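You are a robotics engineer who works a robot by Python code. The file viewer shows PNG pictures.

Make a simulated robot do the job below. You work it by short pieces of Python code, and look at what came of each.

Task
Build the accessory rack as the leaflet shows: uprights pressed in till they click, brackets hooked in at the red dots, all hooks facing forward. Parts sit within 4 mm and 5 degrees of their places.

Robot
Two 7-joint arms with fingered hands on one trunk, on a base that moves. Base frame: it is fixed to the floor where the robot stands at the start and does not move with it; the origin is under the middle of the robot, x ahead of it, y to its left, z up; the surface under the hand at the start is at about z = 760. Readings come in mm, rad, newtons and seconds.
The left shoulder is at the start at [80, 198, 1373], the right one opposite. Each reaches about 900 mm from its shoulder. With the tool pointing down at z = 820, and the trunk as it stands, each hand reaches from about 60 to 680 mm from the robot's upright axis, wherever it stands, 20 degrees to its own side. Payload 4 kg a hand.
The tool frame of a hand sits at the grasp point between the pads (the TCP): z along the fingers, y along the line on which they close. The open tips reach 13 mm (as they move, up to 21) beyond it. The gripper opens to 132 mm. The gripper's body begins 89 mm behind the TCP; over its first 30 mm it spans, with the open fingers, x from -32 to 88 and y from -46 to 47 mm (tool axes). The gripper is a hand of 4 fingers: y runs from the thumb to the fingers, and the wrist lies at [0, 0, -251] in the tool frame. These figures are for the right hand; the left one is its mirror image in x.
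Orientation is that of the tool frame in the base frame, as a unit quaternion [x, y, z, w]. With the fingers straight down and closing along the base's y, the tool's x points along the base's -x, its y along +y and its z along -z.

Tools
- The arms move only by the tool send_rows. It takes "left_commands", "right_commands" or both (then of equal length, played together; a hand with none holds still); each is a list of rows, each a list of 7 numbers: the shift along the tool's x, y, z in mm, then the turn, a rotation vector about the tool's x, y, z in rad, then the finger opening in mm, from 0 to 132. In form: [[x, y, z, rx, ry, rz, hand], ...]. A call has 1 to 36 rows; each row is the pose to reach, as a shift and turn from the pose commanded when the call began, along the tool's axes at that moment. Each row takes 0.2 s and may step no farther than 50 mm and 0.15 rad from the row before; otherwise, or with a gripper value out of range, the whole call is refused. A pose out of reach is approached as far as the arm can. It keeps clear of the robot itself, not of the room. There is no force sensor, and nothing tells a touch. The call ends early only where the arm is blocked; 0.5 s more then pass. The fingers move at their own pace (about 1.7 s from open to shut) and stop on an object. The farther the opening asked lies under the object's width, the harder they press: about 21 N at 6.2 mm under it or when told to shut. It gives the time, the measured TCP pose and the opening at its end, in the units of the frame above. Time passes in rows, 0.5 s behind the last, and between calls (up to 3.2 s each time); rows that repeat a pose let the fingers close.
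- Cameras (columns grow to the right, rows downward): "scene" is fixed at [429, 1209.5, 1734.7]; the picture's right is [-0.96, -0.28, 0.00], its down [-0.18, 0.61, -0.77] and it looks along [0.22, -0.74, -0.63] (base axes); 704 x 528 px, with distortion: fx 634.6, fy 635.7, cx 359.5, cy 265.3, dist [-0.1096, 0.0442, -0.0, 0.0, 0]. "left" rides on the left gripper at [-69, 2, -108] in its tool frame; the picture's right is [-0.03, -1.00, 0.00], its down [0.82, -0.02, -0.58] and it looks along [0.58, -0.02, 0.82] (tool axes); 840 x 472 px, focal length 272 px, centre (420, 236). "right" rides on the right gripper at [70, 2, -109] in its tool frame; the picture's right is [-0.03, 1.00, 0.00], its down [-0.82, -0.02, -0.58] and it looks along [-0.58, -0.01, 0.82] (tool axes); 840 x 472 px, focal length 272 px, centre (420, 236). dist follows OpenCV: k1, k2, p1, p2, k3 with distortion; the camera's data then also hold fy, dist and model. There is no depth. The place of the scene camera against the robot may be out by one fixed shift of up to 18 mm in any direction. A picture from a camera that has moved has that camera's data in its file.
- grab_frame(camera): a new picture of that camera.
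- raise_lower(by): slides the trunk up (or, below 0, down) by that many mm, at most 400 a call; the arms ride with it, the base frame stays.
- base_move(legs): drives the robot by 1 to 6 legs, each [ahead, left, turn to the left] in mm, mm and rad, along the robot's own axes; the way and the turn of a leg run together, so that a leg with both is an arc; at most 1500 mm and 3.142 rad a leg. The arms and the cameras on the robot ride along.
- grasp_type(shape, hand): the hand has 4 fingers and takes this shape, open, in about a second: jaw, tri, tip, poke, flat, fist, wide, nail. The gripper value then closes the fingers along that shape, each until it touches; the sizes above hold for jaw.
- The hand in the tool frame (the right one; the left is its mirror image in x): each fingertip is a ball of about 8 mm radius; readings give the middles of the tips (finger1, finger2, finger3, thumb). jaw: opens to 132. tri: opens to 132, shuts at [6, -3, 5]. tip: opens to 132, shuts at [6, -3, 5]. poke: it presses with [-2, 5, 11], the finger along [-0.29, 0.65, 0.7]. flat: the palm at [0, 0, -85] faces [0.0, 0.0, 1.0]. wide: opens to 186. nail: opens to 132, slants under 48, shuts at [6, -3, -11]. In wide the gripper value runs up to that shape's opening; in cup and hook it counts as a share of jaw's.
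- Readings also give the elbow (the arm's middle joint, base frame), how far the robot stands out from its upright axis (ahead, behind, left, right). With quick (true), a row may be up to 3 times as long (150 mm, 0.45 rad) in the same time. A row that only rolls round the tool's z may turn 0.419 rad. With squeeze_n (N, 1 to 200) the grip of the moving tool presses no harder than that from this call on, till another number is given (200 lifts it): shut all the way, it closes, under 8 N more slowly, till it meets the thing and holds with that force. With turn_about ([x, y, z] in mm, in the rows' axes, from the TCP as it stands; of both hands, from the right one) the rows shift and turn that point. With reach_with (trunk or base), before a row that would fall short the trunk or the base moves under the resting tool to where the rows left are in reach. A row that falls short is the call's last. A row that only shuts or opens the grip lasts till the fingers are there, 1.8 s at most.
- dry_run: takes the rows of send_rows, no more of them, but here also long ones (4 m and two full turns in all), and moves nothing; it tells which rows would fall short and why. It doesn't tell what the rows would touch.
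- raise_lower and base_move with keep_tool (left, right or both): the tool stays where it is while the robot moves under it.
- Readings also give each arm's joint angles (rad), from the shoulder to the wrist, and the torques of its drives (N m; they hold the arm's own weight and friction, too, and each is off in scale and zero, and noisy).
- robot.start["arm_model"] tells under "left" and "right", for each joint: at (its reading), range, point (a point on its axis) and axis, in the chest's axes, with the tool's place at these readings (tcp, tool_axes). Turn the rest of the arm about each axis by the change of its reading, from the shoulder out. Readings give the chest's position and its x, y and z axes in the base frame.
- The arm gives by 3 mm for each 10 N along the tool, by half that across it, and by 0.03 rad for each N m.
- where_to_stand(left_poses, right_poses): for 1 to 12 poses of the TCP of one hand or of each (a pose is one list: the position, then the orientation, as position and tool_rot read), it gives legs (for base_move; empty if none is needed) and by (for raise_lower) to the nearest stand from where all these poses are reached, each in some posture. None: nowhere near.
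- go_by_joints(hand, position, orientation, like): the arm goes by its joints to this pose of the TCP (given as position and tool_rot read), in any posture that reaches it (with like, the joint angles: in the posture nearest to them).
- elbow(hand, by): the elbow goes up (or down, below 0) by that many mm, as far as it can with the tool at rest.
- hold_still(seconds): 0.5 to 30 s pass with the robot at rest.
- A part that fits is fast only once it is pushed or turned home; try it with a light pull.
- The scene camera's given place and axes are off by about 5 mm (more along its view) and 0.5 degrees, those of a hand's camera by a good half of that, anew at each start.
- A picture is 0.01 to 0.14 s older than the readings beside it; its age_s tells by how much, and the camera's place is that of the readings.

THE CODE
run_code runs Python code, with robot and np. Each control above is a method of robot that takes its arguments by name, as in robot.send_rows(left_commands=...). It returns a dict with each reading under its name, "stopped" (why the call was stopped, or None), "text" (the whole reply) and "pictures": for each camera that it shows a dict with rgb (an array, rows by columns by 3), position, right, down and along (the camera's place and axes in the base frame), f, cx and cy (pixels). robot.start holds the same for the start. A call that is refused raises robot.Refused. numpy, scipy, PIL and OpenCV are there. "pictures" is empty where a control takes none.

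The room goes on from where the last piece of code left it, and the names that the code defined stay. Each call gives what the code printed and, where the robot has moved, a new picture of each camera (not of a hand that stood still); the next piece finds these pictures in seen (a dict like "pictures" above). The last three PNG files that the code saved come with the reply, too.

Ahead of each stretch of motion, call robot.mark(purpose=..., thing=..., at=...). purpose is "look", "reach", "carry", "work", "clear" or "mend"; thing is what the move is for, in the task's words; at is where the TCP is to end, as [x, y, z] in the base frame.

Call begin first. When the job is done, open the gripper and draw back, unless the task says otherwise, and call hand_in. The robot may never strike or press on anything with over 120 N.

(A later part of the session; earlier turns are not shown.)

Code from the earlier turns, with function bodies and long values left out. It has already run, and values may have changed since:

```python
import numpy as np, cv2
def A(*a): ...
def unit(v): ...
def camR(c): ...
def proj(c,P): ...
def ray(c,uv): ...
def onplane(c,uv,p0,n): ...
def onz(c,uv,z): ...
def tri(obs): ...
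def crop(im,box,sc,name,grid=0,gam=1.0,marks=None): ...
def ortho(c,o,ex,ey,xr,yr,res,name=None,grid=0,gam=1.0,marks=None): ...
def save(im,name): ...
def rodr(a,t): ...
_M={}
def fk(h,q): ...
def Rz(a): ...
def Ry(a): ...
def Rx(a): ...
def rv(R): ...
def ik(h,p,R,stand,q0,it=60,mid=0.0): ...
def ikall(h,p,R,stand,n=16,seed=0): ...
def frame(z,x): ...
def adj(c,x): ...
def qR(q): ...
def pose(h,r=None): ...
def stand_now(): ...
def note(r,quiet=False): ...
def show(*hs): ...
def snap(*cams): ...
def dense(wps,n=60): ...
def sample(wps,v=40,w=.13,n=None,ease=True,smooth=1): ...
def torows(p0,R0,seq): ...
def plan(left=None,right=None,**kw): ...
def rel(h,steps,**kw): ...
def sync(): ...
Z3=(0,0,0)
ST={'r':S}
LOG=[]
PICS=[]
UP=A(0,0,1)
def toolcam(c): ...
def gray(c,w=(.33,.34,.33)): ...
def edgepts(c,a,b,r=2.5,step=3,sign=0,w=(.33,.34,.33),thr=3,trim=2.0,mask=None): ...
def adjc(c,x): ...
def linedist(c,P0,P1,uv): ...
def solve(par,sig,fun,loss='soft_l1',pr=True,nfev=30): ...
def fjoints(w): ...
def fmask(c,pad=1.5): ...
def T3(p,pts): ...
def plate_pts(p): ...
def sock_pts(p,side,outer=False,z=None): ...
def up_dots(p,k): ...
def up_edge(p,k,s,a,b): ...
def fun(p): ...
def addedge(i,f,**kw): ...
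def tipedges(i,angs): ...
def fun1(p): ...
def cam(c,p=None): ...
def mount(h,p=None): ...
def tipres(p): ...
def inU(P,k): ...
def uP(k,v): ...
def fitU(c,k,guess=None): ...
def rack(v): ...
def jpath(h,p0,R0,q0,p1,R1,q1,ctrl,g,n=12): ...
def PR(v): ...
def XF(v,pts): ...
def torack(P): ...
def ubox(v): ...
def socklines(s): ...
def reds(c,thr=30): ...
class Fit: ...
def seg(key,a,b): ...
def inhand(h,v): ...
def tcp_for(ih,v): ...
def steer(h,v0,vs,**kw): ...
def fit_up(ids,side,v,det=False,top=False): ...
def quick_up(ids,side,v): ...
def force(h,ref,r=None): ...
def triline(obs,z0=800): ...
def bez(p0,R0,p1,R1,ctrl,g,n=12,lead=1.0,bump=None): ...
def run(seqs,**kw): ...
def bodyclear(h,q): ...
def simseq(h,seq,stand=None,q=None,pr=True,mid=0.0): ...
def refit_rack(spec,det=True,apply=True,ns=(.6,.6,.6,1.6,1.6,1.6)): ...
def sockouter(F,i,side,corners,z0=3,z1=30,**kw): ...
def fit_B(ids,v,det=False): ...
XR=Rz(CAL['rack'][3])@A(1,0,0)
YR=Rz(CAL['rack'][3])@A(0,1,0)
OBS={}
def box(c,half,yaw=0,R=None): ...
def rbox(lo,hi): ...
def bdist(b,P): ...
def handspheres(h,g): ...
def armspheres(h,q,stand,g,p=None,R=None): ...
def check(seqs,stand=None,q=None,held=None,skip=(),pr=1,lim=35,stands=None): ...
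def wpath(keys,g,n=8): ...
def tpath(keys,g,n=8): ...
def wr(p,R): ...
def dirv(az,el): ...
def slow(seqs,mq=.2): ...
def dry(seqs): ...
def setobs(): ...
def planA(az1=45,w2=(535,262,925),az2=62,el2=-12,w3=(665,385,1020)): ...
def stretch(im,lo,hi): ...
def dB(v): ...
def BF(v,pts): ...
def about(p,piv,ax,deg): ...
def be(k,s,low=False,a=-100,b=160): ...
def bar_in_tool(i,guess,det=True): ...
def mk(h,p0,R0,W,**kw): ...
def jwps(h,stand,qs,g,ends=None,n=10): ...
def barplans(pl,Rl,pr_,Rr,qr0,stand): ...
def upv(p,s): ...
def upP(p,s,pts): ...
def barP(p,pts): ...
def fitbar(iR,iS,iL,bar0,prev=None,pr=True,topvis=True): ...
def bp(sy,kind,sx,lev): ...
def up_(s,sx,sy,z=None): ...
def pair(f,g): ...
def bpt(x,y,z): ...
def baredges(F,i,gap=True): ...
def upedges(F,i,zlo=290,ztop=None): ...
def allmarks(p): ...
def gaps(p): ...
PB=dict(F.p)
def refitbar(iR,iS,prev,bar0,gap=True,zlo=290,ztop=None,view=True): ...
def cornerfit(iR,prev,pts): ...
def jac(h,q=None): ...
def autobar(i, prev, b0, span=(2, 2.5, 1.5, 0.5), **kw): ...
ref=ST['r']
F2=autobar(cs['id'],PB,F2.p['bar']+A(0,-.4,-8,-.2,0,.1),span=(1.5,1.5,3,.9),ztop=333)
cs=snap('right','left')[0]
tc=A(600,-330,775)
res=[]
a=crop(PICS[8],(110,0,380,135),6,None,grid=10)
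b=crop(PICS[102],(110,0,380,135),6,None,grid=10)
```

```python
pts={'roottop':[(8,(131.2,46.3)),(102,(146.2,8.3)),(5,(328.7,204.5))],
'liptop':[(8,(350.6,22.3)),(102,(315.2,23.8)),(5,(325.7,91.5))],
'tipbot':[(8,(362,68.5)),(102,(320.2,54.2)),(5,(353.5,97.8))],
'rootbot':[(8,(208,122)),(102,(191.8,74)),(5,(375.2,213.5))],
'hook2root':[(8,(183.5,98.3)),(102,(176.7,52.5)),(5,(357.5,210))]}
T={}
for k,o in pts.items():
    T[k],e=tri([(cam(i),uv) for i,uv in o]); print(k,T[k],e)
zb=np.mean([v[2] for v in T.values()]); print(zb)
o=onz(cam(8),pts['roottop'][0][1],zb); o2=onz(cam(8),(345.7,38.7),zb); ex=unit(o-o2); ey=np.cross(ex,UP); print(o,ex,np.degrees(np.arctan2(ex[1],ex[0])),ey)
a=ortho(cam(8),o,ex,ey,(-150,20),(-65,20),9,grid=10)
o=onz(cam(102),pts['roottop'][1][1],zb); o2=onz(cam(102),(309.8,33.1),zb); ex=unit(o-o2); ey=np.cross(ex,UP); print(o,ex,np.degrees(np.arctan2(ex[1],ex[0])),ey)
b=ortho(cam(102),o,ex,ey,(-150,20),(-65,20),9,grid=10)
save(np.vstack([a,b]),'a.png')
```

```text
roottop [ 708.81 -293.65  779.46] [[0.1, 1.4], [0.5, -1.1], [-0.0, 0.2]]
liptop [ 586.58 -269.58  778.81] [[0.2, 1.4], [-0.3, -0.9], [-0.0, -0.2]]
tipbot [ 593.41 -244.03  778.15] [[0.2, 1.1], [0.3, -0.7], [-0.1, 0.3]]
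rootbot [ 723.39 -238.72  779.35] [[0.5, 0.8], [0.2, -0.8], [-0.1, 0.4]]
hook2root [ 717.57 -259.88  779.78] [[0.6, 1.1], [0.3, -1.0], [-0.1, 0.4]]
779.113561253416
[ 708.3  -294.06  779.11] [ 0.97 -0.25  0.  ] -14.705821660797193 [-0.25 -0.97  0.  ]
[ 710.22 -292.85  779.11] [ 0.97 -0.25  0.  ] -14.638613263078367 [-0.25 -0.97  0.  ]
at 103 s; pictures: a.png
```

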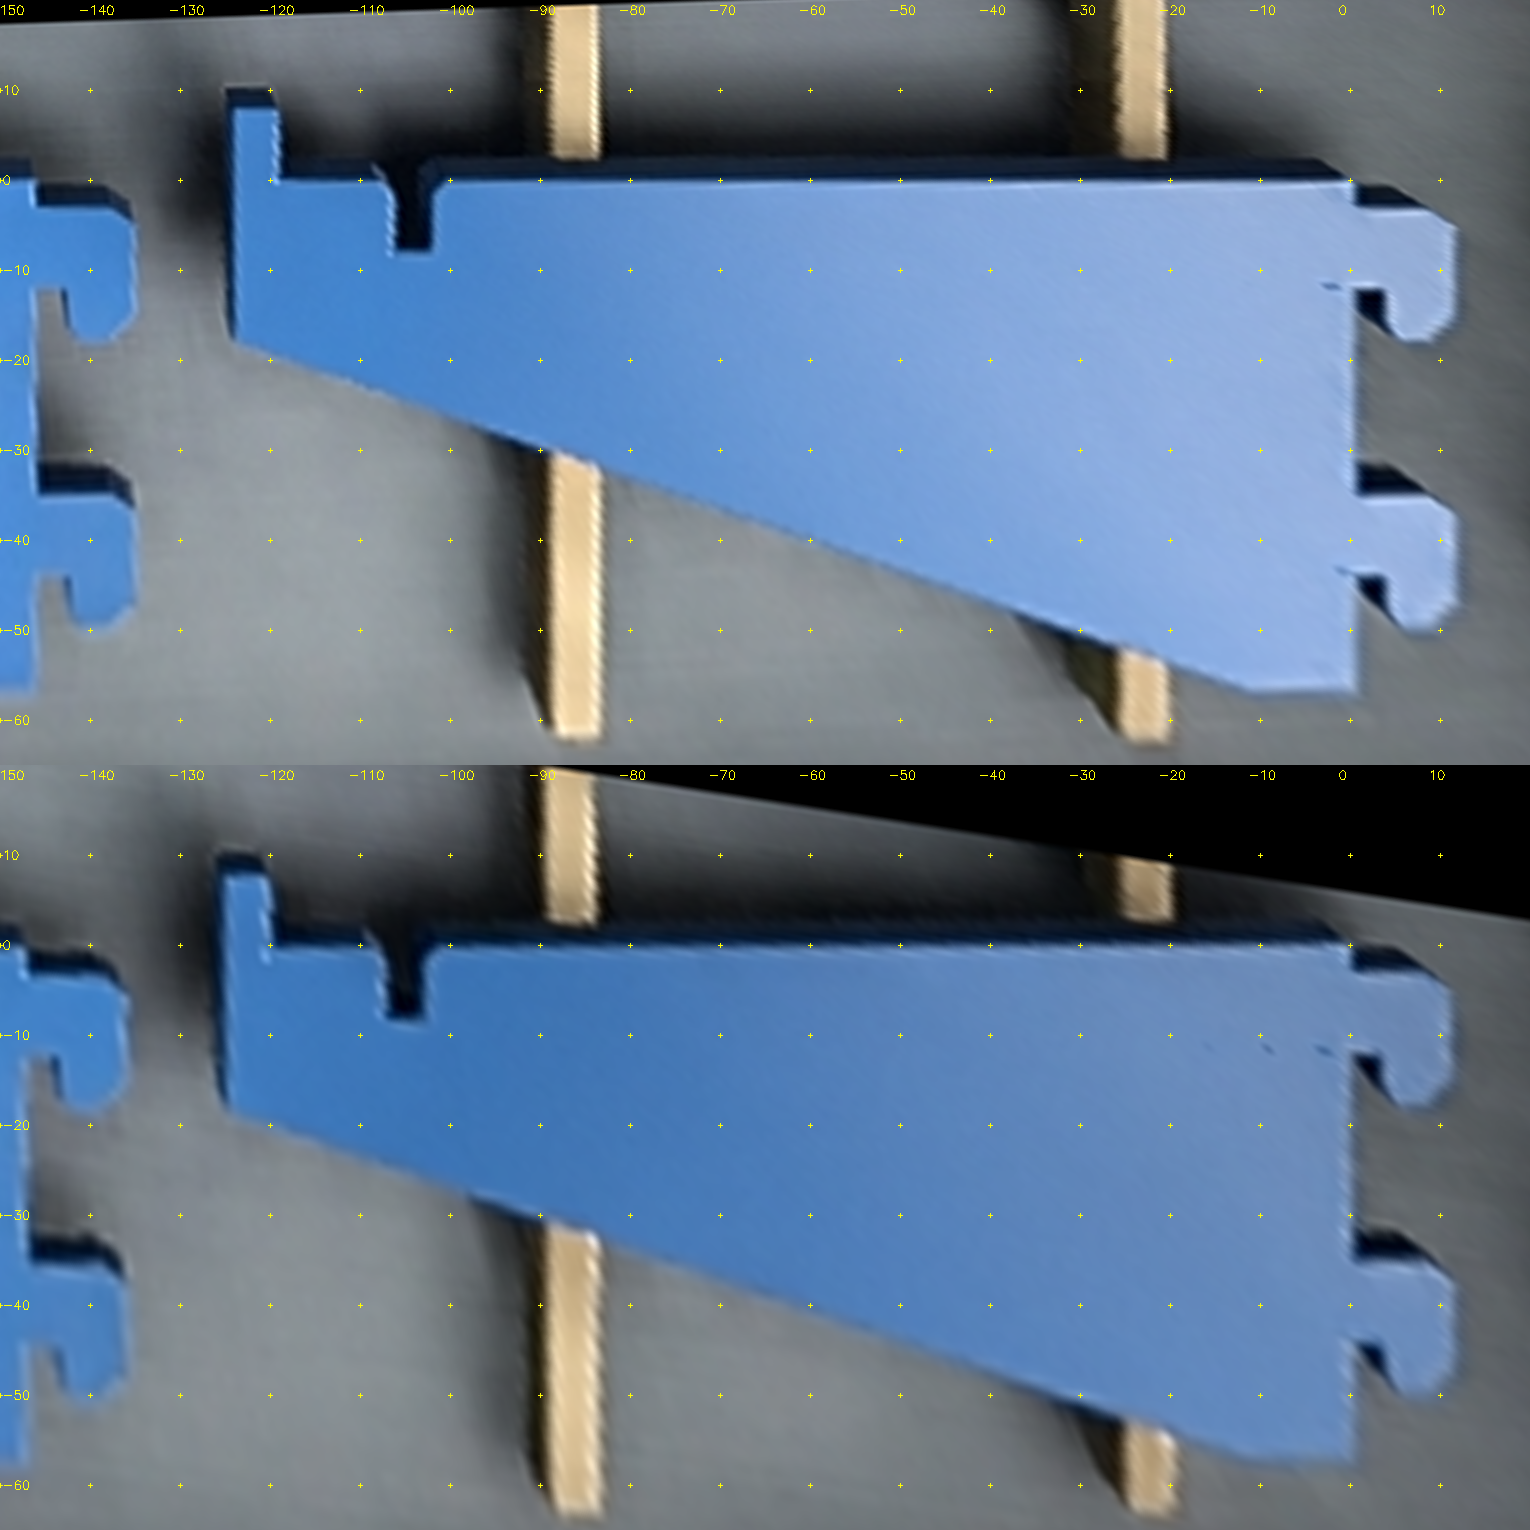

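```python
BO=A([(0,0),(-101,0),(-102.6,-1.5),(-102.6,-8),(-107.4,-8),(-107.4,-1.5),(-109,0),(-120,0),(-120,8),(-125,8),(-125,-18),(-12,-57),(0,-57),(0,-44),(3.3,-44),(3.3,-47),(5.5,-50),(8.5,-50),(11,-47.5),(11,-37),(9,-35),(0,-35),(0,-12),(3.3,-12),(3.3,-15),(5.5,-18),(8.5,-18),(11,-15.5),(11,-5),(9,-3),(0,-3)])
def handview(i,h,res=2.4):
    c=cam(i); r=PICS[i]['read']; p,R=pose(h,r); z=R[:,2]; w=p-200*z; d=unit(w-c['position']); ey=unit(np.cross(d,z))
    q=r[h+'_joint angles']; t,T,pts,ax=fk(h,q)
    print(i,h,'dist',round(np.linalg.norm(w-c['position'])),'view.z',round(d@z,2),'ey in tool',R.T@ey,'ey.q6axis',round(ey@ax[5],2),'q6',q[5])
    return ortho(c,p,z,ey,(-330,20),(-90,90),res,grid=20,gam=.8)
ims=[handview(100,'left'),handview(103,'right'),handview(104,'right'),handview(50,'left'),handview(102,'left'),handview(100,'right')]
save(np.vstack([np.hstack(ims[k:k+2]) for k in(0,2,4)]),'a.png')
print([(c['id'],c['name']) for c in PICS if c['name']=='scene'])
```

```text
100 left dist 1036 view.z 0.63 ey in tool [ 0.93 -0.37 -0.  ] ey.q6axis -0.72 q6 2.066
103 right dist 1310 view.z 0.05 ey in tool [0.86 0.51 0.  ] ey.q6axis -0.83 q6 1.323
104 right dist 354 view.z -0.8 ey in tool [ 0.31  0.95 -0.  ] ey.q6axis -0.46 q6 1.323
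50 left dist 630 view.z -0.44 ey in tool [ 1.   -0.04  0.  ] ey.q6axis -0.43 q6 0.485
102 left dist 836 view.z -0.09 ey in tool [-0.99  0.13 -0.  ] ey.q6axis 0.82 q6 2.066
100 right dist 1734 view.z -0.25 ey in tool [-0.1  -0.99  0.  ] ey.q6axis 0.87 q6 2.597
[(0, 'scene'), (3, 'scene'), (6, 'scene'), (12, 'scene'), (13, 'scene'), (16, 'scene'), (19, 'scene'), (22, 'scene'), (25, 'scene'), (28, 'scene'), (31, 'scene'), (34, 'scene'), (37, 'scene'), (41, 'scene'), (44, 'scene'), (47, 'scene'), (48, 'scene'), (51, 'scene'), (54, 'scene'), (57, 'scene'), (60, 'scene'), (63, 'scene'), (66, 'scene'), (69, 'scene'), (72, 'scene'), (77, 'scene'), (79, 'scene'), (82, 'scene'), (85, 'scene'), (88, 'scene'), (91, 'scene'), (94, 'scene'), (97, 'scene'), (100, 'scene'), (103, 'scene'), (106, 'scene')]
at 103 s; pictures: a.png
```

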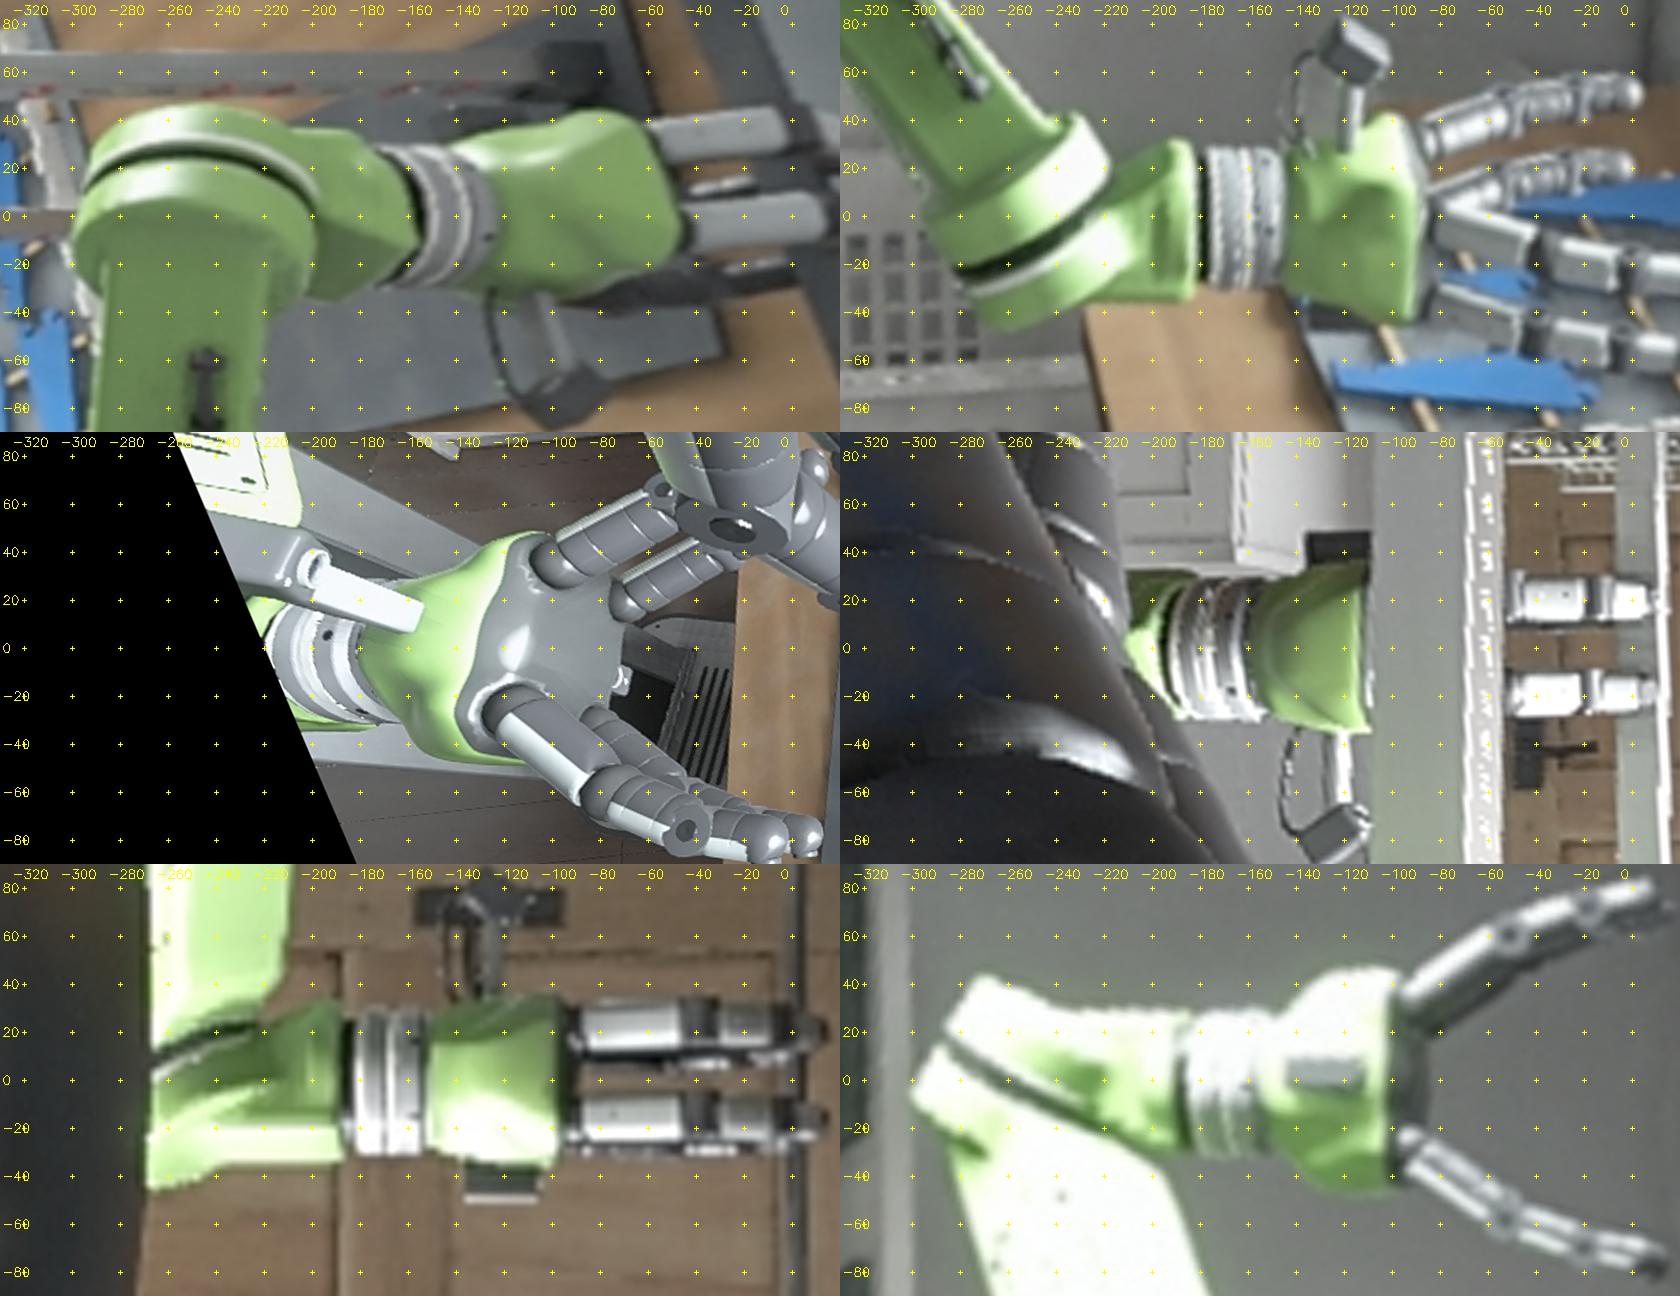

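```python
TY=-14.6
eu=Rz(TY)@A(1,0,0); ev=Rz(TY)@A(0,-1,0)
oT=A(709.2,-293.5,779.1)
ims=[ortho(cam(i),oT,eu,ev,(-320,140),(-130,210),1.8,grid=20) for i in(2,5,102,117)]
save(np.vstack([np.hstack(ims[:2]),np.hstack(ims[2:])]),'a.png')
for h in('left','right'): print(h,_M[h]['rng'].tolist()); print(np.round(_M[h]['pt']).tolist())
print({k:v for k,v in ST['r'].items() if 'stand' in k or 'out' in k or 'reach' in k}); print(ST['r'].keys())
```

```text
left [[-1.8675, 1.8675], [-1.15192, 2.16421], [-0.45379, 1.65806], [0.03491, 2.56563], [-2.86234, 2.86234], [-2.86234, 2.86234], [-3.00197, 3.00197]]
[[78.0, 198.0, 100.0], [79.0, 198.0, 0.0], [-41.0, 235.0, -112.0], [96.0, 192.0, -205.0], [195.0, 161.0, -193.0], [372.0, 106.0, -98.0], [372.0, 106.0, -168.0]]
right [[-1.8675, 1.8675], [-1.15192, 2.16421], [-0.45379, 1.65806], [0.03491, 2.56563], [-2.86234, 2.86234], [-2.86234, 2.86234], [-3.00197, 3.00197]]
[[78.0, -197.0, 100.0], [79.0, -197.0, 0.0], [-25.0, -179.0, -131.0], [95.0, -200.0, -252.0], [197.0, -218.0, -244.0], [382.0, -250.0, -157.0], [383.0, -250.0, -227.0]]
{"left joints allow a turn about the tool's z of": [2.269, -4.014], 'stands out': [659.0, 275.0, 282.0, 334.0]}
dict_keys(['stopped', 'text', 'time_s', 'left_position', 'left_tool_rot', 'left_gripper_width', 'left_shape', 'left_fingertips', 'left_joint angles', 'left_joint torques', 'left_elbow', 'right_position', 'right_tool_rot', 'right_gripper_width', 'right_shape', 'right_fingertips', 'right_joint angles', 'right_joint torques', 'right_elbow', "left joints allow a turn about the tool's z of", 'trunk travel left (down, up)', 'robot x, y, heading', 'stands out', 'chest position', 'chest axes', 'pictures'])
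at 103 s; pictures: a.png
```

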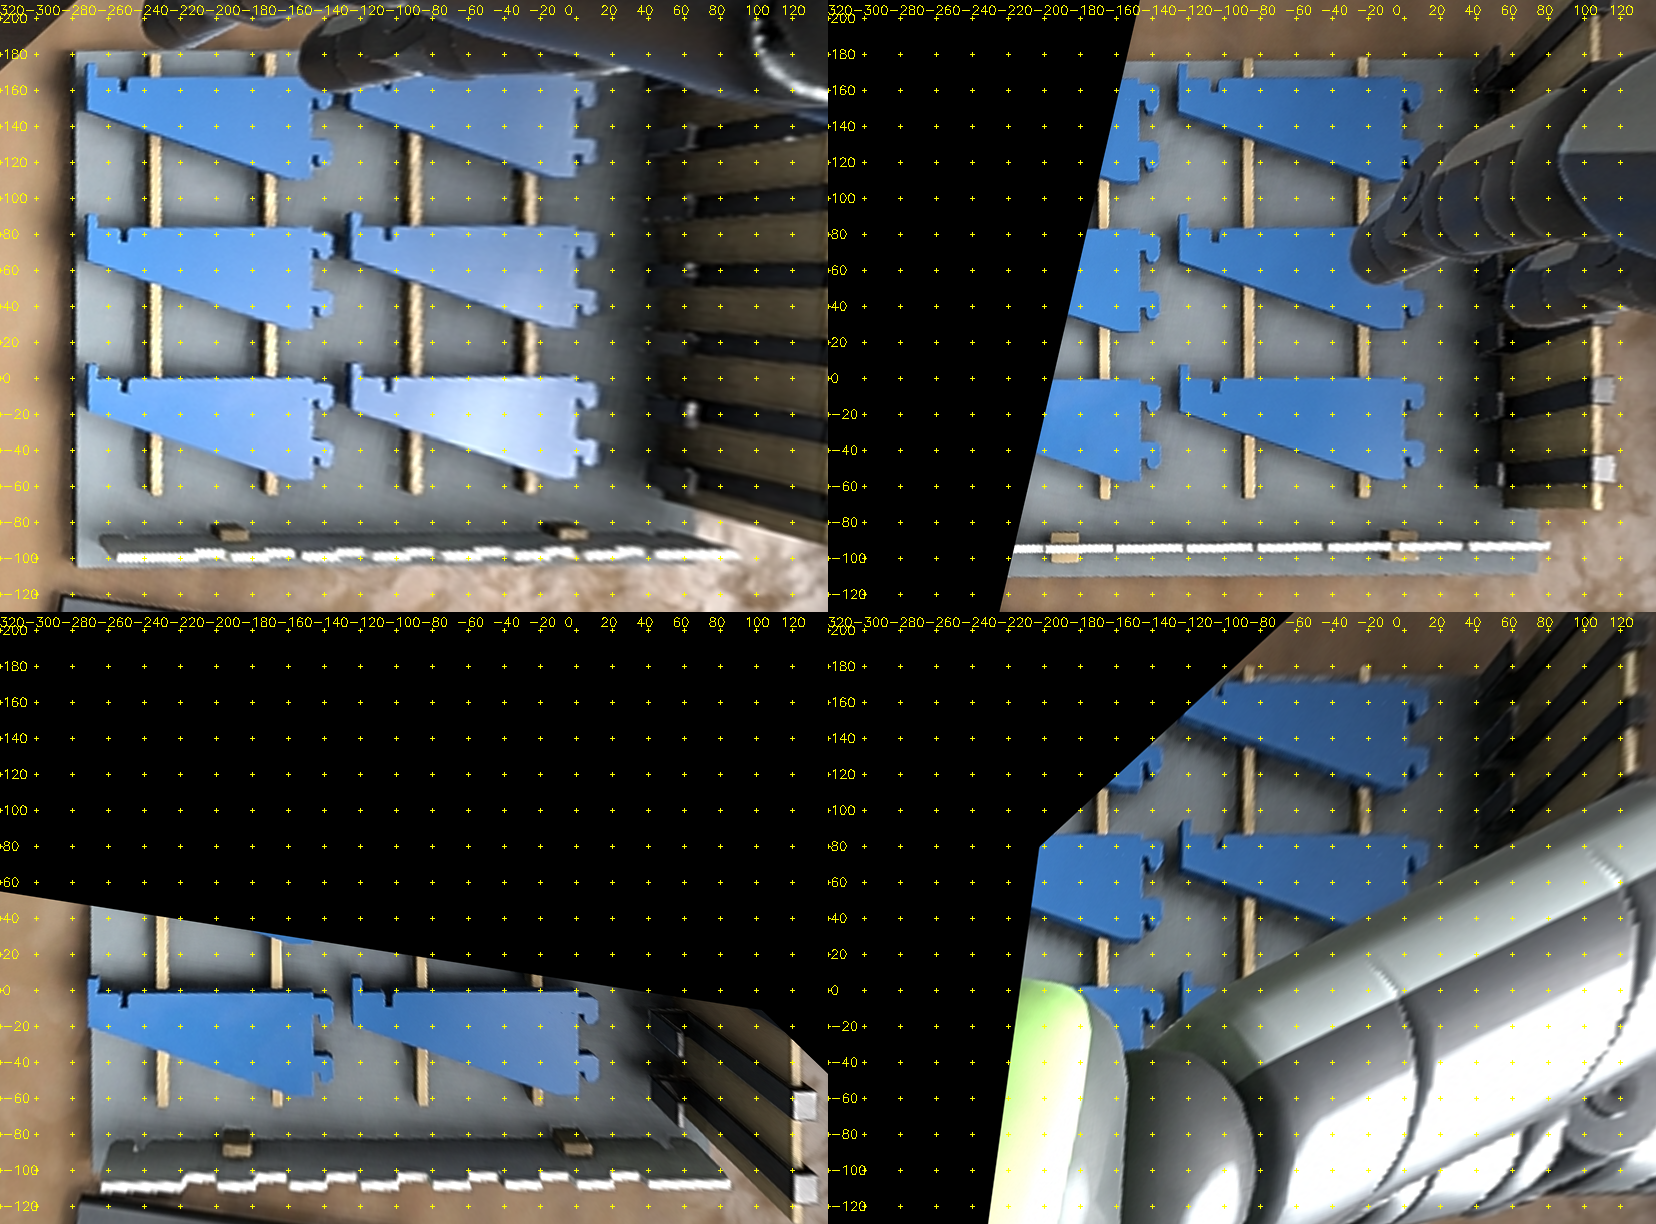

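```python
prev=None
for k,r in enumerate(LOG):
    f=np.array(r['left_fingertips']); s=f.tolist()
    if s!=prev: print(k,r['time_s'],r['left_gripper_width'],np.round(f[:,1],1).tolist(),np.round(f[:,2],1).tolist(),np.round(f[:,0],1).tolist(),r['left_position'])
    prev=s
print(ST['r']['trunk travel left (down, up)'],ST['r']['robot x, y, heading'])
```

```text
0 3.2 132.1 [74.0, 74.6, -74.1, -74.0] [5.5, 4.7, 5.4, 4.9] [-18.3, 18.0, 17.7, -17.8] [612.2, 177.4, 1021.7]
1 8.9 34.5 [25.3, 24.6, -24.5, -26.0] [4.6, 5.5, 5.4, 5.3] [-18.0, 18.0, 19.0, -18.5] [778.3, 292.0, 893.1]
2 10.4 31.7 [23.2, 23.3, -22.4, -23.3] [4.2, 4.8, 5.4, 5.1] [-18.3, 17.8, 18.2, -18.2] [783.7, 293.3, 796.9]
3 12.1 22.9 [16.3, 17.1, -18.4, -18.5] [5.3, 5.4, 3.3, 5.4] [-18.2, 18.1, 18.5, -17.3] [783.5, 291.8, 785.4]
4 13.6 22.9 [16.3, 16.8, -17.8, -17.0] [5.3, 3.6, 3.0, 4.4] [-18.2, 18.1, 18.2, -17.3] [765.7, 287.7, 877.2]
7 22.9 22.9 [16.3, 16.8, -17.8, -17.9] [5.3, 3.6, 3.0, 3.6] [-18.2, 18.1, 18.2, -18.8] [625.0, -85.2, 899.4]
8 24.3 22.8 [16.3, 16.8, -17.8, -17.0] [5.3, 3.6, 3.0, 4.1] [-18.2, 18.1, 18.2, -19.9] [623.0, -85.3, 876.3]
9 25.1 22.7 [16.3, 16.8, -17.5, -17.0] [5.3, 3.6, 3.0, 4.1] [-18.2, 18.1, 18.5, -19.9] [624.5, -85.0, 875.2]
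10 26.0 22.7 [16.3, 16.8, -18.1, -17.4] [5.3, 3.6, 4.4, 4.5] [-18.2, 18.1, 17.4, -17.2] [624.5, -84.7, 877.4]
11 27.4 44.1 [29.6, 30.3, -30.0, -30.7] [5.4, 4.5, 5.4, 5.1] [-18.0, 17.4, 17.9, -17.2] [624.1, -86.9, 877.0]
12 30.7 33.8 [25.2, 24.7, -24.9, -25.2] [5.3, 5.0, 5.2, 6.1] [-18.5, 17.6, 18.3, -17.7] [639.0, 270.0, 903.8]
15 36.2 21.7 [18.5, 19.4, -19.3, -20.1] [6.6, 5.9, 5.7, 5.3] [-18.1, 18.5, 17.7, -18.2] [664.9, 366.0, 783.1]
16 38.4 20.1 [17.9, 17.6, -16.9, -16.4] [5.0, 3.7, 4.1, 4.7] [-17.5, 18.1, 17.0, -17.6] [671.3, 345.8, 859.8]
20 47.3 20.6 [17.2, 17.6, -16.9, -16.4] [4.2, 3.7, 4.1, 4.7] [-18.1, 18.1, 17.0, -17.6] [658.0, 213.6, 932.0]
25 54.7 45.9 [30.8, 30.7, -31.1, -30.5] [4.8, 5.2, 4.8, 6.3] [-18.0, 17.6, 17.9, -18.3] [632.0, 215.2, 882.7]
28 64.6 132.0 [73.7, 73.7, -73.4, -74.0] [4.6, 4.9, 6.2, 5.9] [-18.8, 17.7, 18.4, -19.7] [785.4, 600.5, 827.3]
29 66.6 130.8 [72.5, 73.7, -73.4, -73.7] [6.2, 4.9, 6.2, 4.8] [-18.0, 17.7, 18.4, -18.5] [778.5, 562.0, 790.8]
30 68.5 42.3 [24.8, 24.2, -26.6, -30.6] [5.2, 4.2, 5.6, 5.1] [-17.1, 18.8, 18.3, -19.2] [775.6, 535.3, 794.6]
31 69.2 36.5 [25.9, 27.3, -26.3, -26.4] [5.2, 5.5, 5.5, 5.1] [-18.5, 18.2, 18.1, -19.0] [775.8, 535.3, 794.4]
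32 72.2 6.5 [4.1, 2.5, -3.2, -4.6] [-0.4, 0.9, 0.9, 2.5] [-18.5, 18.4, 18.3, -18.1] [776.8, 537.9, 780.4]
33 75.7 45.2 [36.9, 32.9, -28.2, -28.7] [5.2, 5.0, 6.5, 5.7] [-18.4, 18.5, 18.1, -17.5] [777.4, 538.8, 785.7]
34 78.2 17.2 [6.4, 6.8, -5.4, -8.4] [0.2, 0.6, 0.6, 0.5] [-18.2, 17.7, 18.2, -17.6] [770.2, 532.1, 782.6]
35 79.3 19.7 [18.6, 18.9, -19.0, -18.6] [5.6, 6.6, 6.2, 5.6] [-18.0, 18.1, 18.0, -17.8] [770.2, 531.9, 783.0]
36 81.1 34.9 [26.5, 26.0, -25.5, -25.5] [4.4, 4.9, 6.0, 5.5] [-17.3, 18.3, 17.4, -18.1] [771.8, 530.8, 786.3]
37 84.8 36.6 [26.5, 26.0, -25.9, -25.5] [4.4, 4.9, 4.4, 5.5] [-17.3, 18.3, 18.4, -18.1] [770.9, 535.9, 786.3]
38 86.0 21.7 [18.1, 18.0, -20.2, -19.3] [5.0, 5.4, 4.6, 4.7] [-17.9, 17.4, 18.1, -18.3] [770.7, 534.5, 786.4]
39 87.4 21.8 [18.1, 18.0, -18.8, -19.3] [5.0, 5.4, 4.9, 4.7] [-17.9, 17.4, 17.6, -18.3] [770.8, 534.9, 821.5]
41 91.2 22.2 [18.1, 18.0, -18.8, -17.8] [5.0, 5.4, 4.9, 4.6] [-17.9, 17.4, 17.6, -17.9] [555.1, 418.7, 888.4]
42 97.1 21.5 [18.1, 18.0, -18.3, -17.8] [5.0, 5.4, 4.5, 4.6] [-17.9, 17.4, 18.8, -17.9] [649.1, 59.5, 1146.7]
[-834.0, 6.0] [54.9, 14.6, 0.006]
at 103 s; pictures: none, as the robot has not moved
```

```python
GU,GV=-54.5,-24.4
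RT=frame(-UP,eu)   # tool = bracket frame on the tray
BRK={n:oT+eu*du+ev*dv for n,(du,dv) in dict(f0=(0,0),f1=(0,83.5),f2=(0,167),n0=(-147,0),n1=(-147,83.5),n2=(-147,167)).items()}
def gpose(o,R,nz=4.7): return o+R@A(GU,GV,-nz),R   # o: root top corner on the face toward the hand
RI=frame(-YR,XR)
LEV=[102,198,326]
def ipose(s,l,dx=0,dz=0): return gpose(rack((-9+dx,150*s+1.5,LEV[l]+dz)),RI)
print(RT,RI)
def margin(h,q):
    rg=_M[h]['rng']; return np.minimum(q-rg[:,0],rg[:,1]-q)
def ikf(h,p,R,st,seeds):
    out=[]
    for s in seeds:
        q,e,pts=ik(h,p,R,st,s,it=40,mid=.3)
        if e<1: out.append((q,pts))
    return out
for st in [(200,-100,0,1250),(200,-100,-15,1250),(200,-50,-20,1250)]:
    print(st)
    for n,(p,R) in list((k,gpose(v,RT)) for k,v in BRK.items())+[('R%d'%l,ipose(-1,l)) for l in range(3)]:
        print('  ',n,[(np.round(q,2).tolist(),round(bodyclear('left',q)),pts[3].round().tolist()) for q,pts in ikall('left',p,R,st,n=8)])
```

```text
[[ 0.97 -0.25 -0.  ]
 [-0.25 -0.97 -0.  ]
 [ 0.    0.   -1.  ]] [[ 0.99 -0.   -0.12]
 [-0.12  0.   -0.99]
 [ 0.    1.   -0.  ]]
(200, -100, 0, 1250)
   f0 [([-0.75, 0.29, 0.87, 0.47, 2.49, 1.99, 1.4], 94, [437.0, -48.0, 1054.0]), ([-0.74, 0.3, 1.11, 0.07, 0.56, -1.78, -0.53], 95, [442.0, -52.0, 1099.0])]
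   f1 [([-0.88, 0.59, 0.56, 0.4, 2.54, 1.89, 1.59], 110, [446.0, -103.0, 1076.0]), ([-0.88, 0.62, 0.74, 0.07, 0.53, -1.72, -0.42], 112, [451.0, -109.0, 1113.0])]
   f2 []
   n0 [([-0.92, -0.38, 1.28, 0.84, 2.39, 2.17, 1.48], 93, [334.0, 25.0, 1019.0]), ([-0.92, -0.45, 1.51, 0.58, 0.67, -2.02, -0.23], 93, [334.0, 25.0, 1048.0])]
   n1 [([-1.06, -0.08, 1.07, 0.73, 2.4, 2.15, 1.64], 94, [351.0, -31.0, 1022.0]), ([-1.06, -0.13, 1.35, 0.38, 0.64, -1.96, -0.12], 94, [351.0, -32.0, 1061.0])]
   n2 [([-1.18, 0.29, 0.77, 0.63, 2.44, 2.07, 1.79], 92, [360.0, -97.0, 1037.0]), ([-1.18, 0.36, 0.51, 0.88, 0.77, -2.19, 0.12], 92, [360.0, -98.0, 1014.0])]
   R0 [([0.25, -0.26, 0.51, 1.13, -2.62, 2.5, 0.39], 50, [313.0, 106.0, 935.0]), ([0.25, -0.2, 0.39, 1.23, 2.49, -2.5, -0.75], 59, [311.0, 106.0, 927.0])]
   R1 [([0.25, -0.41, 0.73, 1.33, -2.53, 2.51, 0.68], 26, [300.0, 103.0, 949.0]), ([0.25, -0.31, 0.54, 1.48, 2.61, -2.5, -0.44], 41, [300.0, 103.0, 935.0])]
   R2 [([0.25, -0.5, 1.03, 1.46, -2.36, 2.44, 1.08], 12, [314.0, 107.0, 976.0]), ([0.25, -0.32, 0.71, 1.69, 2.67, -2.41, -0.11], 40, [323.0, 109.0, 949.0])]
(200, -100, -15, 1250)
   f0 [([-0.51, -0.01, 1.06, 0.66, 2.42, 2.11, 1.37], 75, [443.0, -42.0, 1030.0]), ([-0.51, -0.03, 1.45, 0.07, 0.57, -1.81, -0.49], 75, [447.0, -46.0, 1094.0])]
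   f1 [([-0.65, 0.25, 0.84, 0.57, 2.45, 2.05, 1.54], 93, [454.0, -94.0, 1042.0]), ([-0.65, 0.36, 0.48, 0.93, 0.79, -2.22, -0.12], 102, [455.0, -95.0, 1009.0])]
   f2 [([-0.77, 0.63, 0.47, 0.47, 2.52, 1.92, 1.73], 121, [463.0, -156.0, 1070.0]), ([-0.77, 0.68, 0.26, 0.69, 0.67, -2.01, -0.13], 126, [463.0, -155.0, 1050.0])]
   n0 [([-0.72, -0.62, 1.35, 1.03, 2.37, 2.2, 1.52], 87, [351.0, 36.0, 1012.0]), ([-0.72, -0.34, 0.8, 1.48, 1.01, -2.53, 0.17], 86, [356.0, 28.0, 957.0])]
   n1 [([-0.87, -0.31, 1.2, 0.87, 2.37, 2.2, 1.68], 92, [370.0, -22.0, 1012.0]), ([-0.87, -0.11, 0.74, 1.28, 0.95, -2.46, 0.26], 92, [373.0, -28.0, 968.0])]
   n2 [([-0.99, 0.06, 0.92, 0.77, 2.39, 2.17, 1.81], 94, [381.0, -90.0, 1018.0]), ([-0.99, 0.17, 0.62, 1.05, 0.85, -2.32, 0.27], 94, [382.0, -92.0, 991.0])]
   R0 [([0.64, -0.44, 0.65, 1.15, 2.73, -2.83, -0.54], 27, [327.0, 71.0, 942.0])]
   R1 [([0.64, -0.15, -0.0, 1.93, -2.73, 2.83, 0.54], 73, [313.0, 65.0, 913.0])]
   R2 [([0.64, -0.64, 1.04, 1.6, -2.51, 2.71, 0.89], -2, [326.0, 70.0, 975.0])]
(200, -50, -20, 1250)
   f0 [([-0.5, 0.09, 0.95, 0.66, 2.42, 2.11, 1.44], 81, [460.0, -25.0, 1030.0]), ([-0.5, 0.22, 0.56, 1.04, 0.84, -2.3, -0.13], 93, [462.0, -28.0, 994.0])]
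   f1 [([-0.63, 0.4, 0.7, 0.55, 2.48, 2.01, 1.63], 107, [470.0, -82.0, 1050.0]), ([-0.63, 0.48, 0.41, 0.84, 0.74, -2.14, -0.1], 115, [470.0, -82.0, 1023.0])]
   f2 [([-0.73, 0.88, 0.2, 0.4, 2.58, 1.79, 1.84], 146, [480.0, -152.0, 1097.0]), ([-0.73, 0.91, 0.08, 0.53, 0.58, -1.84, -0.16], 148, [479.0, -150.0, 1086.0])]
   n0 [([-0.72, -0.49, 1.29, 0.96, 2.36, 2.2, 1.61], 86, [374.0, 50.0, 1011.0]), ([-0.72, -0.25, 0.78, 1.4, 0.99, -2.5, 0.23], 87, [378.0, 43.0, 961.0])]
   n1 [([-0.85, -0.14, 1.07, 0.84, 2.36, 2.2, 1.74], 91, [389.0, -14.0, 1011.0]), ([-0.85, 0.01, 0.69, 1.18, 0.91, -2.4, 0.29], 91, [391.0, -18.0, 977.0])]
   n2 [([-0.95, 0.24, 0.76, 0.71, 2.41, 2.12, 1.88], 93, [396.0, -85.0, 1027.0]), ([-0.95, 0.32, 0.53, 0.93, 0.79, -2.23, 0.27], 94, [396.0, -86.0, 1007.0])]
   R0 [([0.61, -0.47, 0.54, 1.31, -2.65, 2.53, 0.36], 23, [315.0, 102.0, 936.0]), ([0.61, -0.41, 0.41, 1.41, 2.52, -2.54, -0.73], 32, [313.0, 101.0, 928.0])]
   R1 [([0.61, -0.62, 0.74, 1.53, -2.56, 2.54, 0.64], 3, [302.0, 98.0, 951.0]), ([0.61, -0.51, 0.54, 1.67, 2.64, -2.54, -0.42], 16, [301.0, 98.0, 937.0])]
   R2 [([0.61, -0.75, 1.06, 1.67, -2.38, 2.48, 1.05], -6, [314.0, 101.0, 978.0]), ([0.61, -0.51, 0.69, 1.92, 2.7, -2.44, -0.07], 17, [326.0, 105.0, 945.0])]
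at 103 s; pictures: none, as the robot has not moved
```

```python
import itertools,time
qP=A(-.7,0,.9,.9,.8,-2.2,0); qI=A(.2,-.2,.5,1.2,2.4,-2.3,-.7)
def score(h,p,R,st,seed):
    q,e,pts=ik(h,p,R,st,seed,it=30,mid=.15)
    if e>1: return -1,q
    m=margin(h,q); sh=A(st[0],st[1],st[3])+Rz(st[2])@A(79,198 if h=='left' else -198,0); d=np.linalg.norm(pts[5]-sh)
    return min(m[4],m[5],m[6],(bodyclear(h,q)-10)/60,(645-d)/100,(abs(q[5])-.3),(pts[3][2]-850)/100),q
t0=time.time(); res=[]
for x,y,hd,z in itertools.product((150,200,250),(-140,-100,-60,-20,20),(0,-10,-20,15),(1250,1320)):
    st=(x,y,hd,z); s={}
    for n in('f0','f1','f2','n0','n1','n2'): s[n]=score('left',*gpose(BRK[n],RT),st,qP)[0]
    for l in range(3): s['R%d'%l]=score('left',*ipose(-1,l),st,qI)[0]
    res.append((st,s))
print(time.time()-t0)
for keys in(('f0','f1','R0'),('f2','n0','R1'),('n1','n2','R2'),('f2','f1','R0'),tuple(s)):
    print(keys)
    for st,s in sorted(res,key=lambda r:-min(r[1][k] for k in keys))[:6]: print('  ',st,{k:round(float(v),2) for k,v in s.items()})
```

```text
20.502041578292847
('f0', 'f1', 'R0')
   (200, -60, -10, 1250) {'f0': 0.64, 'f1': 0.41, 'f2': -1.0, 'n0': 0.39, 'n1': 0.51, 'n2': 0.69, 'R0': 0.43, 'R1': 0.33, 'R2': 0.27}
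   (200, -20, -20, 1250) {'f0': 0.62, 'f1': 0.43, 'f2': -1.0, 'n0': 0.39, 'n1': 0.52, 'n2': 0.66, 'R0': 0.38, 'R1': 0.13, 'R2': 0.14}
   (250, -60, -10, 1320) {'f0': 0.85, 'f1': 0.37, 'f2': -1.0, 'n0': 0.69, 'n1': 0.77, 'n2': 0.56, 'R0': 0.43, 'R1': 0.13, 'R2': -0.06}
   (200, -100, 0, 1250) {'f0': 0.66, 'f1': 0.39, 'f2': -1.0, 'n0': 0.39, 'n1': 0.49, 'n2': 0.66, 'R0': 0.36, 'R1': 0.25, 'R2': 0.19}
   (150, -60, -20, 1250) {'f0': 0.63, 'f1': 0.46, 'f2': -1.0, 'n0': 0.38, 'n1': 0.48, 'n2': 0.65, 'R0': 0.35, 'R1': 0.24, 'R2': 0.18}
   (250, -20, -20, 1320) {'f0': 0.84, 'f1': 0.37, 'f2': -1.0, 'n0': 0.69, 'n1': 0.79, 'n2': 0.46, 'R0': 0.35, 'R1': -0.08, 'R2': -0.23}
('f2', 'n0', 'R1')
   (250, -100, 0, 1250) {'f0': 0.56, 'f1': 0.68, 'f2': 0.15, 'n0': 0.36, 'n1': 0.45, 'n2': 0.61, 'R0': 0.27, 'R1': 0.17, 'R2': 0.11}
   (200, -60, -20, 1250) {'f0': 0.54, 'f1': 0.69, 'f2': 0.2, 'n0': 0.35, 'n1': 0.44, 'n2': 0.6, 'R0': 0.24, 'R1': 0.15, 'R2': 0.09}
   (200, -100, -10, 1250) {'f0': 0.56, 'f1': 0.7, 'f2': 0.2, 'n0': 0.35, 'n1': 0.43, 'n2': 0.58, 'R0': 0.17, 'R1': 0.09, 'R2': 0.04}
   (250, -140, 15, 1250) {'f0': 0.61, 'f1': 0.55, 'f2': 0.09, 'n0': 0.36, 'n1': 0.45, 'n2': 0.6, 'R0': 0.2, 'R1': 0.11, 'R2': 0.05}
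   (200, -140, 0, 1250) {'f0': 0.58, 'f1': 0.67, 'f2': 0.21, 'n0': 0.35, 'n1': 0.42, 'n2': 0.56, 'R0': 0.08, 'R1': 0.03, 'R2': -1.0}
   (150, -100, -20, 1320) {'f0': 0.81, 'f1': 0.45, 'f2': -0.0, 'n0': 0.67, 'n1': 0.72, 'n2': 0.84, 'R0': 0.15, 'R1': 0.03, 'R2': -1.0}
('n1', 'n2', 'R2')
   (200, -60, 0, 1250) {'f0': 0.54, 'f1': 0.1, 'f2': -1.0, 'n0': 0.44, 'n1': 0.58, 'n2': 0.49, 'R0': 0.5, 'R1': 0.41, 'R2': 0.38}
   (150, -20, -20, 1250) {'f0': 0.62, 'f1': 0.16, 'f2': -1.0, 'n0': 0.43, 'n1': 0.56, 'n2': 0.52, 'R0': 0.5, 'R1': 0.43, 'R2': 0.37}
   (250, -60, 15, 1250) {'f0': 0.43, 'f1': -0.02, 'f2': -1.0, 'n0': 0.47, 'n1': 0.62, 'n2': 0.36, 'R0': 0.54, 'R1': 0.48, 'R2': 0.43}
   (150, -60, -10, 1250) {'f0': 0.54, 'f1': 0.12, 'f2': -1.0, 'n0': 0.43, 'n1': 0.56, 'n2': 0.58, 'R0': 0.46, 'R1': 0.38, 'R2': 0.31}
   (150, -60, 0, 1250) {'f0': 0.21, 'f1': -1.0, 'f2': -1.0, 'n0': 0.5, 'n1': 0.64, 'n2': 0.31, 'R0': 0.52, 'R1': 0.45, 'R2': 0.4}
   (200, -100, 15, 1250) {'f0': 0.34, 'f1': -1.0, 'f2': -1.0, 'n0': 0.46, 'n1': 0.59, 'n2': 0.51, 'R0': 0.46, 'R1': 0.37, 'R2': 0.3}
('f2', 'f1', 'R0')
   (200, -60, -20, 1250) {'f0': 0.54, 'f1': 0.69, 'f2': 0.2, 'n0': 0.35, 'n1': 0.44, 'n2': 0.6, 'R0': 0.24, 'R1': 0.15, 'R2': 0.09}
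   (200, -100, -10, 1250) {'f0': 0.56, 'f1': 0.7, 'f2': 0.2, 'n0': 0.35, 'n1': 0.43, 'n2': 0.58, 'R0': 0.17, 'R1': 0.09, 'R2': 0.04}
   (250, -100, 0, 1250) {'f0': 0.56, 'f1': 0.68, 'f2': 0.15, 'n0': 0.36, 'n1': 0.45, 'n2': 0.61, 'R0': 0.27, 'R1': 0.17, 'R2': 0.11}
   (250, -60, -20, 1320) {'f0': 0.77, 'f1': 0.67, 'f2': 0.12, 'n0': 0.67, 'n1': 0.73, 'n2': 0.8, 'R0': 0.16, 'R1': -0.07, 'R2': -1.0}
   (250, -60, -10, 1250) {'f0': 0.55, 'f1': 0.67, 'f2': 0.1, 'n0': 0.37, 'n1': 0.47, 'n2': 0.65, 'R0': 0.22, 'R1': -0.02, 'R2': -0.01}
   (250, -100, -10, 1320) {'f0': 0.78, 'f1': 0.67, 'f2': 0.15, 'n0': 0.67, 'n1': 0.72, 'n2': 0.84, 'R0': 0.09, 'R1': -0.44, 'R2': -1.0}
('f0', 'f1', 'f2', 'n0', 'n1', 'n2', 'R0', 'R1', 'R2')
   (250, -100, 0, 1250) {'f0': 0.56, 'f1': 0.68, 'f2': 0.15, 'n0': 0.36, 'n1': 0.45, 'n2': 0.61, 'R0': 0.27, 'R1': 0.17, 'R2': 0.11}
   (200, -60, -20, 1250) {'f0': 0.54, 'f1': 0.69, 'f2': 0.2, 'n0': 0.35, 'n1': 0.44, 'n2': 0.6, 'R0': 0.24, 'R1': 0.15, 'R2': 0.09}
   (250, -140, 15, 1250) {'f0': 0.61, 'f1': 0.55, 'f2': 0.09, 'n0': 0.36, 'n1': 0.45, 'n2': 0.6, 'R0': 0.2, 'R1': 0.11, 'R2': 0.05}
   (200, -100, -10, 1250) {'f0': 0.56, 'f1': 0.7, 'f2': 0.2, 'n0': 0.35, 'n1': 0.43, 'n2': 0.58, 'R0': 0.17, 'R1': 0.09, 'R2': 0.04}
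   (250, -60, -10, 1250) {'f0': 0.55, 'f1': 0.67, 'f2': 0.1, 'n0': 0.37, 'n1': 0.47, 'n2': 0.65, 'R0': 0.22, 'R1': -0.02, 'R2': -0.01}
   (250, -20, -20, 1250) {'f0': 0.54, 'f1': 0.66, 'f2': 0.06, 'n0': 0.37, 'n1': 0.49, 'n2': 0.69, 'R0': 0.01, 'R1': -0.2, 'R2': -0.2}
at 103 s; pictures: none, as the robot has not moved
```

```python
res=[]
for x,y,hd,z in itertools.product((210,240,270),(-130,-110,-90,-70),(0,-6,-12),(1170,1210,1250)):
    st=(x,y,hd,z); s={}
    for n in('f1','f2'):
        s[n]=score('left',*gpose(BRK[n],RT),st,qP)[0]
    p,R=gpose(BRK['f2'],RT); s['f2up']=score('left',p+[0,0,60],R,st,qP)[0]
    s['R0']=score('left',*ipose(-1,0),st,qI)[0]; s['R0pre']=score('left',*ipose(-1,0,-35,15),st,qI)[0]
    res.append((st,s))
for st,s in sorted(res,key=lambda r:-min(r[1].values()))[:8]: print('  ',st,{k:round(float(v),2) for k,v in s.items()})
res=[]
for x,y,hd,z in itertools.product((140,180,220),(140,200,260),(0,10,-10),(1210,1270,1330)):
    st=(x,y,hd,z); s={}
    for l in range(3): s['L%d'%l]=score('left',*ipose(1,l),st,qI)[0]
    res.append((st,s))
for keys in(('L0',),('L1',),('L2',)):
    for st,s in sorted(res,key=lambda r:-min(r[1][k] for k in keys))[:5]: print('  ',keys,st,{k:round(float(v),2) for k,v in s.items()})
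c=cam(103); save(ortho(c,A(0,0,0),A(0,-1,0),A(1,0,0),(-700,1500),(-600,1300),.5,grid=100),'a.png')
save(ortho(cam(2),A(0,0,0),A(0,-1,0),A(1,0,0),(-700,1900),(-600,1300),.5,grid=100),'b.png')
print({k:np.round(np.r_[v[0],v[1]]).tolist() for k,v in OBS.items()})
```

```text
(210, -90, -6, 1210) {'f1': 0.59, 'f2': 0.17, 'f2up': 0.31, 'R0': 0.27, 'R0pre': 0.16}
   (210, -110, 0, 1210) {'f1': 0.61, 'f2': 0.15, 'f2up': 0.29, 'R0': 0.25, 'R0pre': 0.12}
   (240, -90, 0, 1210) {'f1': 0.6, 'f2': 0.14, 'f2up': 0.28, 'R0': 0.31, 'R0pre': 0.1}
   (210, -70, -12, 1210) {'f1': 0.58, 'f2': 0.19, 'f2up': 0.33, 'R0': 0.29, 'R0pre': 0.08}
   (240, -90, -6, 1250) {'f1': 0.69, 'f2': 0.19, 'f2up': 0.37, 'R0': 0.25, 'R0pre': 0.08}
   (210, -70, -12, 1250) {'f1': 0.61, 'f2': 0.07, 'f2up': 0.25, 'R0': 0.34, 'R0pre': 0.2}
   (210, -90, -6, 1250) {'f1': 0.56, 'f2': 0.05, 'f2up': 0.22, 'R0': 0.31, 'R0pre': 0.19}
   (240, -110, 0, 1250) {'f1': 0.7, 'f2': 0.18, 'f2up': 0.36, 'R0': 0.21, 'R0pre': 0.04}
   ('L0',) (220, 260, 10, 1270) {'L0': 0.6, 'L1': 0.56, 'L2': 0.52}
   ('L0',) (220, 260, -10, 1330) {'L0': 0.59, 'L1': 0.5, 'L2': 0.36}
   ('L0',) (140, 260, 10, 1210) {'L0': 0.59, 'L1': 0.55, 'L2': 0.52}
   ('L0',) (180, 260, 0, 1270) {'L0': 0.59, 'L1': 0.53, 'L2': 0.49}
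   ('L0',) (220, 260, 0, 1270) {'L0': 0.58, 'L1': 0.51, 'L2': 0.45}
   ('L1',) (180, 260, 10, 1330) {'L0': 0.1, 'L1': 0.59, 'L2': 0.54}
   ('L1',) (220, 260, 10, 1330) {'L0': 0.35, 'L1': 0.58, 'L2': 0.54}
   ('L1',) (140, 260, 0, 1330) {'L0': 0.07, 'L1': 0.57, 'L2': 0.51}
   ('L1',) (140, 260, 10, 1270) {'L0': 0.26, 'L1': 0.57, 'L2': 0.53}
   ('L1',) (180, 260, 10, 1270) {'L0': 0.54, 'L1': 0.56, 'L2': 0.53}
   ('L2',) (140, 260, 10, 1330) {'L0': -1.0, 'L1': 0.5, 'L2': 0.55}
   ('L2',) (180, 260, 10, 1330) {'L0': 0.1, 'L1': 0.59, 'L2': 0.54}
   ('L2',) (220, 260, 10, 1330) {'L0': 0.35, 'L1': 0.58, 'L2': 0.54}
   ('L2',) (140, 260, 10, 1270) {'L0': 0.26, 'L1': 0.57, 'L2': 0.53}
   ('L2',) (180, 260, 10, 1270) {'L0': 0.54, 'L1': 0.56, 'L2': 0.53}
{'plate': [589.0, 71.0, 763.0, 100.0, 180.0, 3.0], 'upR': [631.0, -85.0, 941.0, 9.0, 12.0, 175.0], 'upL': [666.0, 213.0, 941.0, 9.0, 12.0, 175.0], 'sockR': [631.0, -85.0, 783.0, 12.0, 16.0, 17.0], 'sockL': [666.0, 213.0, 783.0, 12.0, 16.0, 17.0], 'table': [720.0, -20.0, 745.0, 352.0, 640.0, 15.0], 'shelves': [751.0, 427.0, 790.0, 172.0, 57.0, 23.0], 'leaflet': [994.0, 390.0, 892.0, 212.0, 152.0, 4.0], 'hooks': [775.0, -355.0, 805.0, 22.0, 135.0, 42.0], 'rail': [640.0, -172.0, 779.0, 170.0, 3.0, 13.0], 'tray': [610.0, -310.0, 772.0, 180.0, 140.0, 6.0]}
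at 103 s; pictures: a.png, b.png
```

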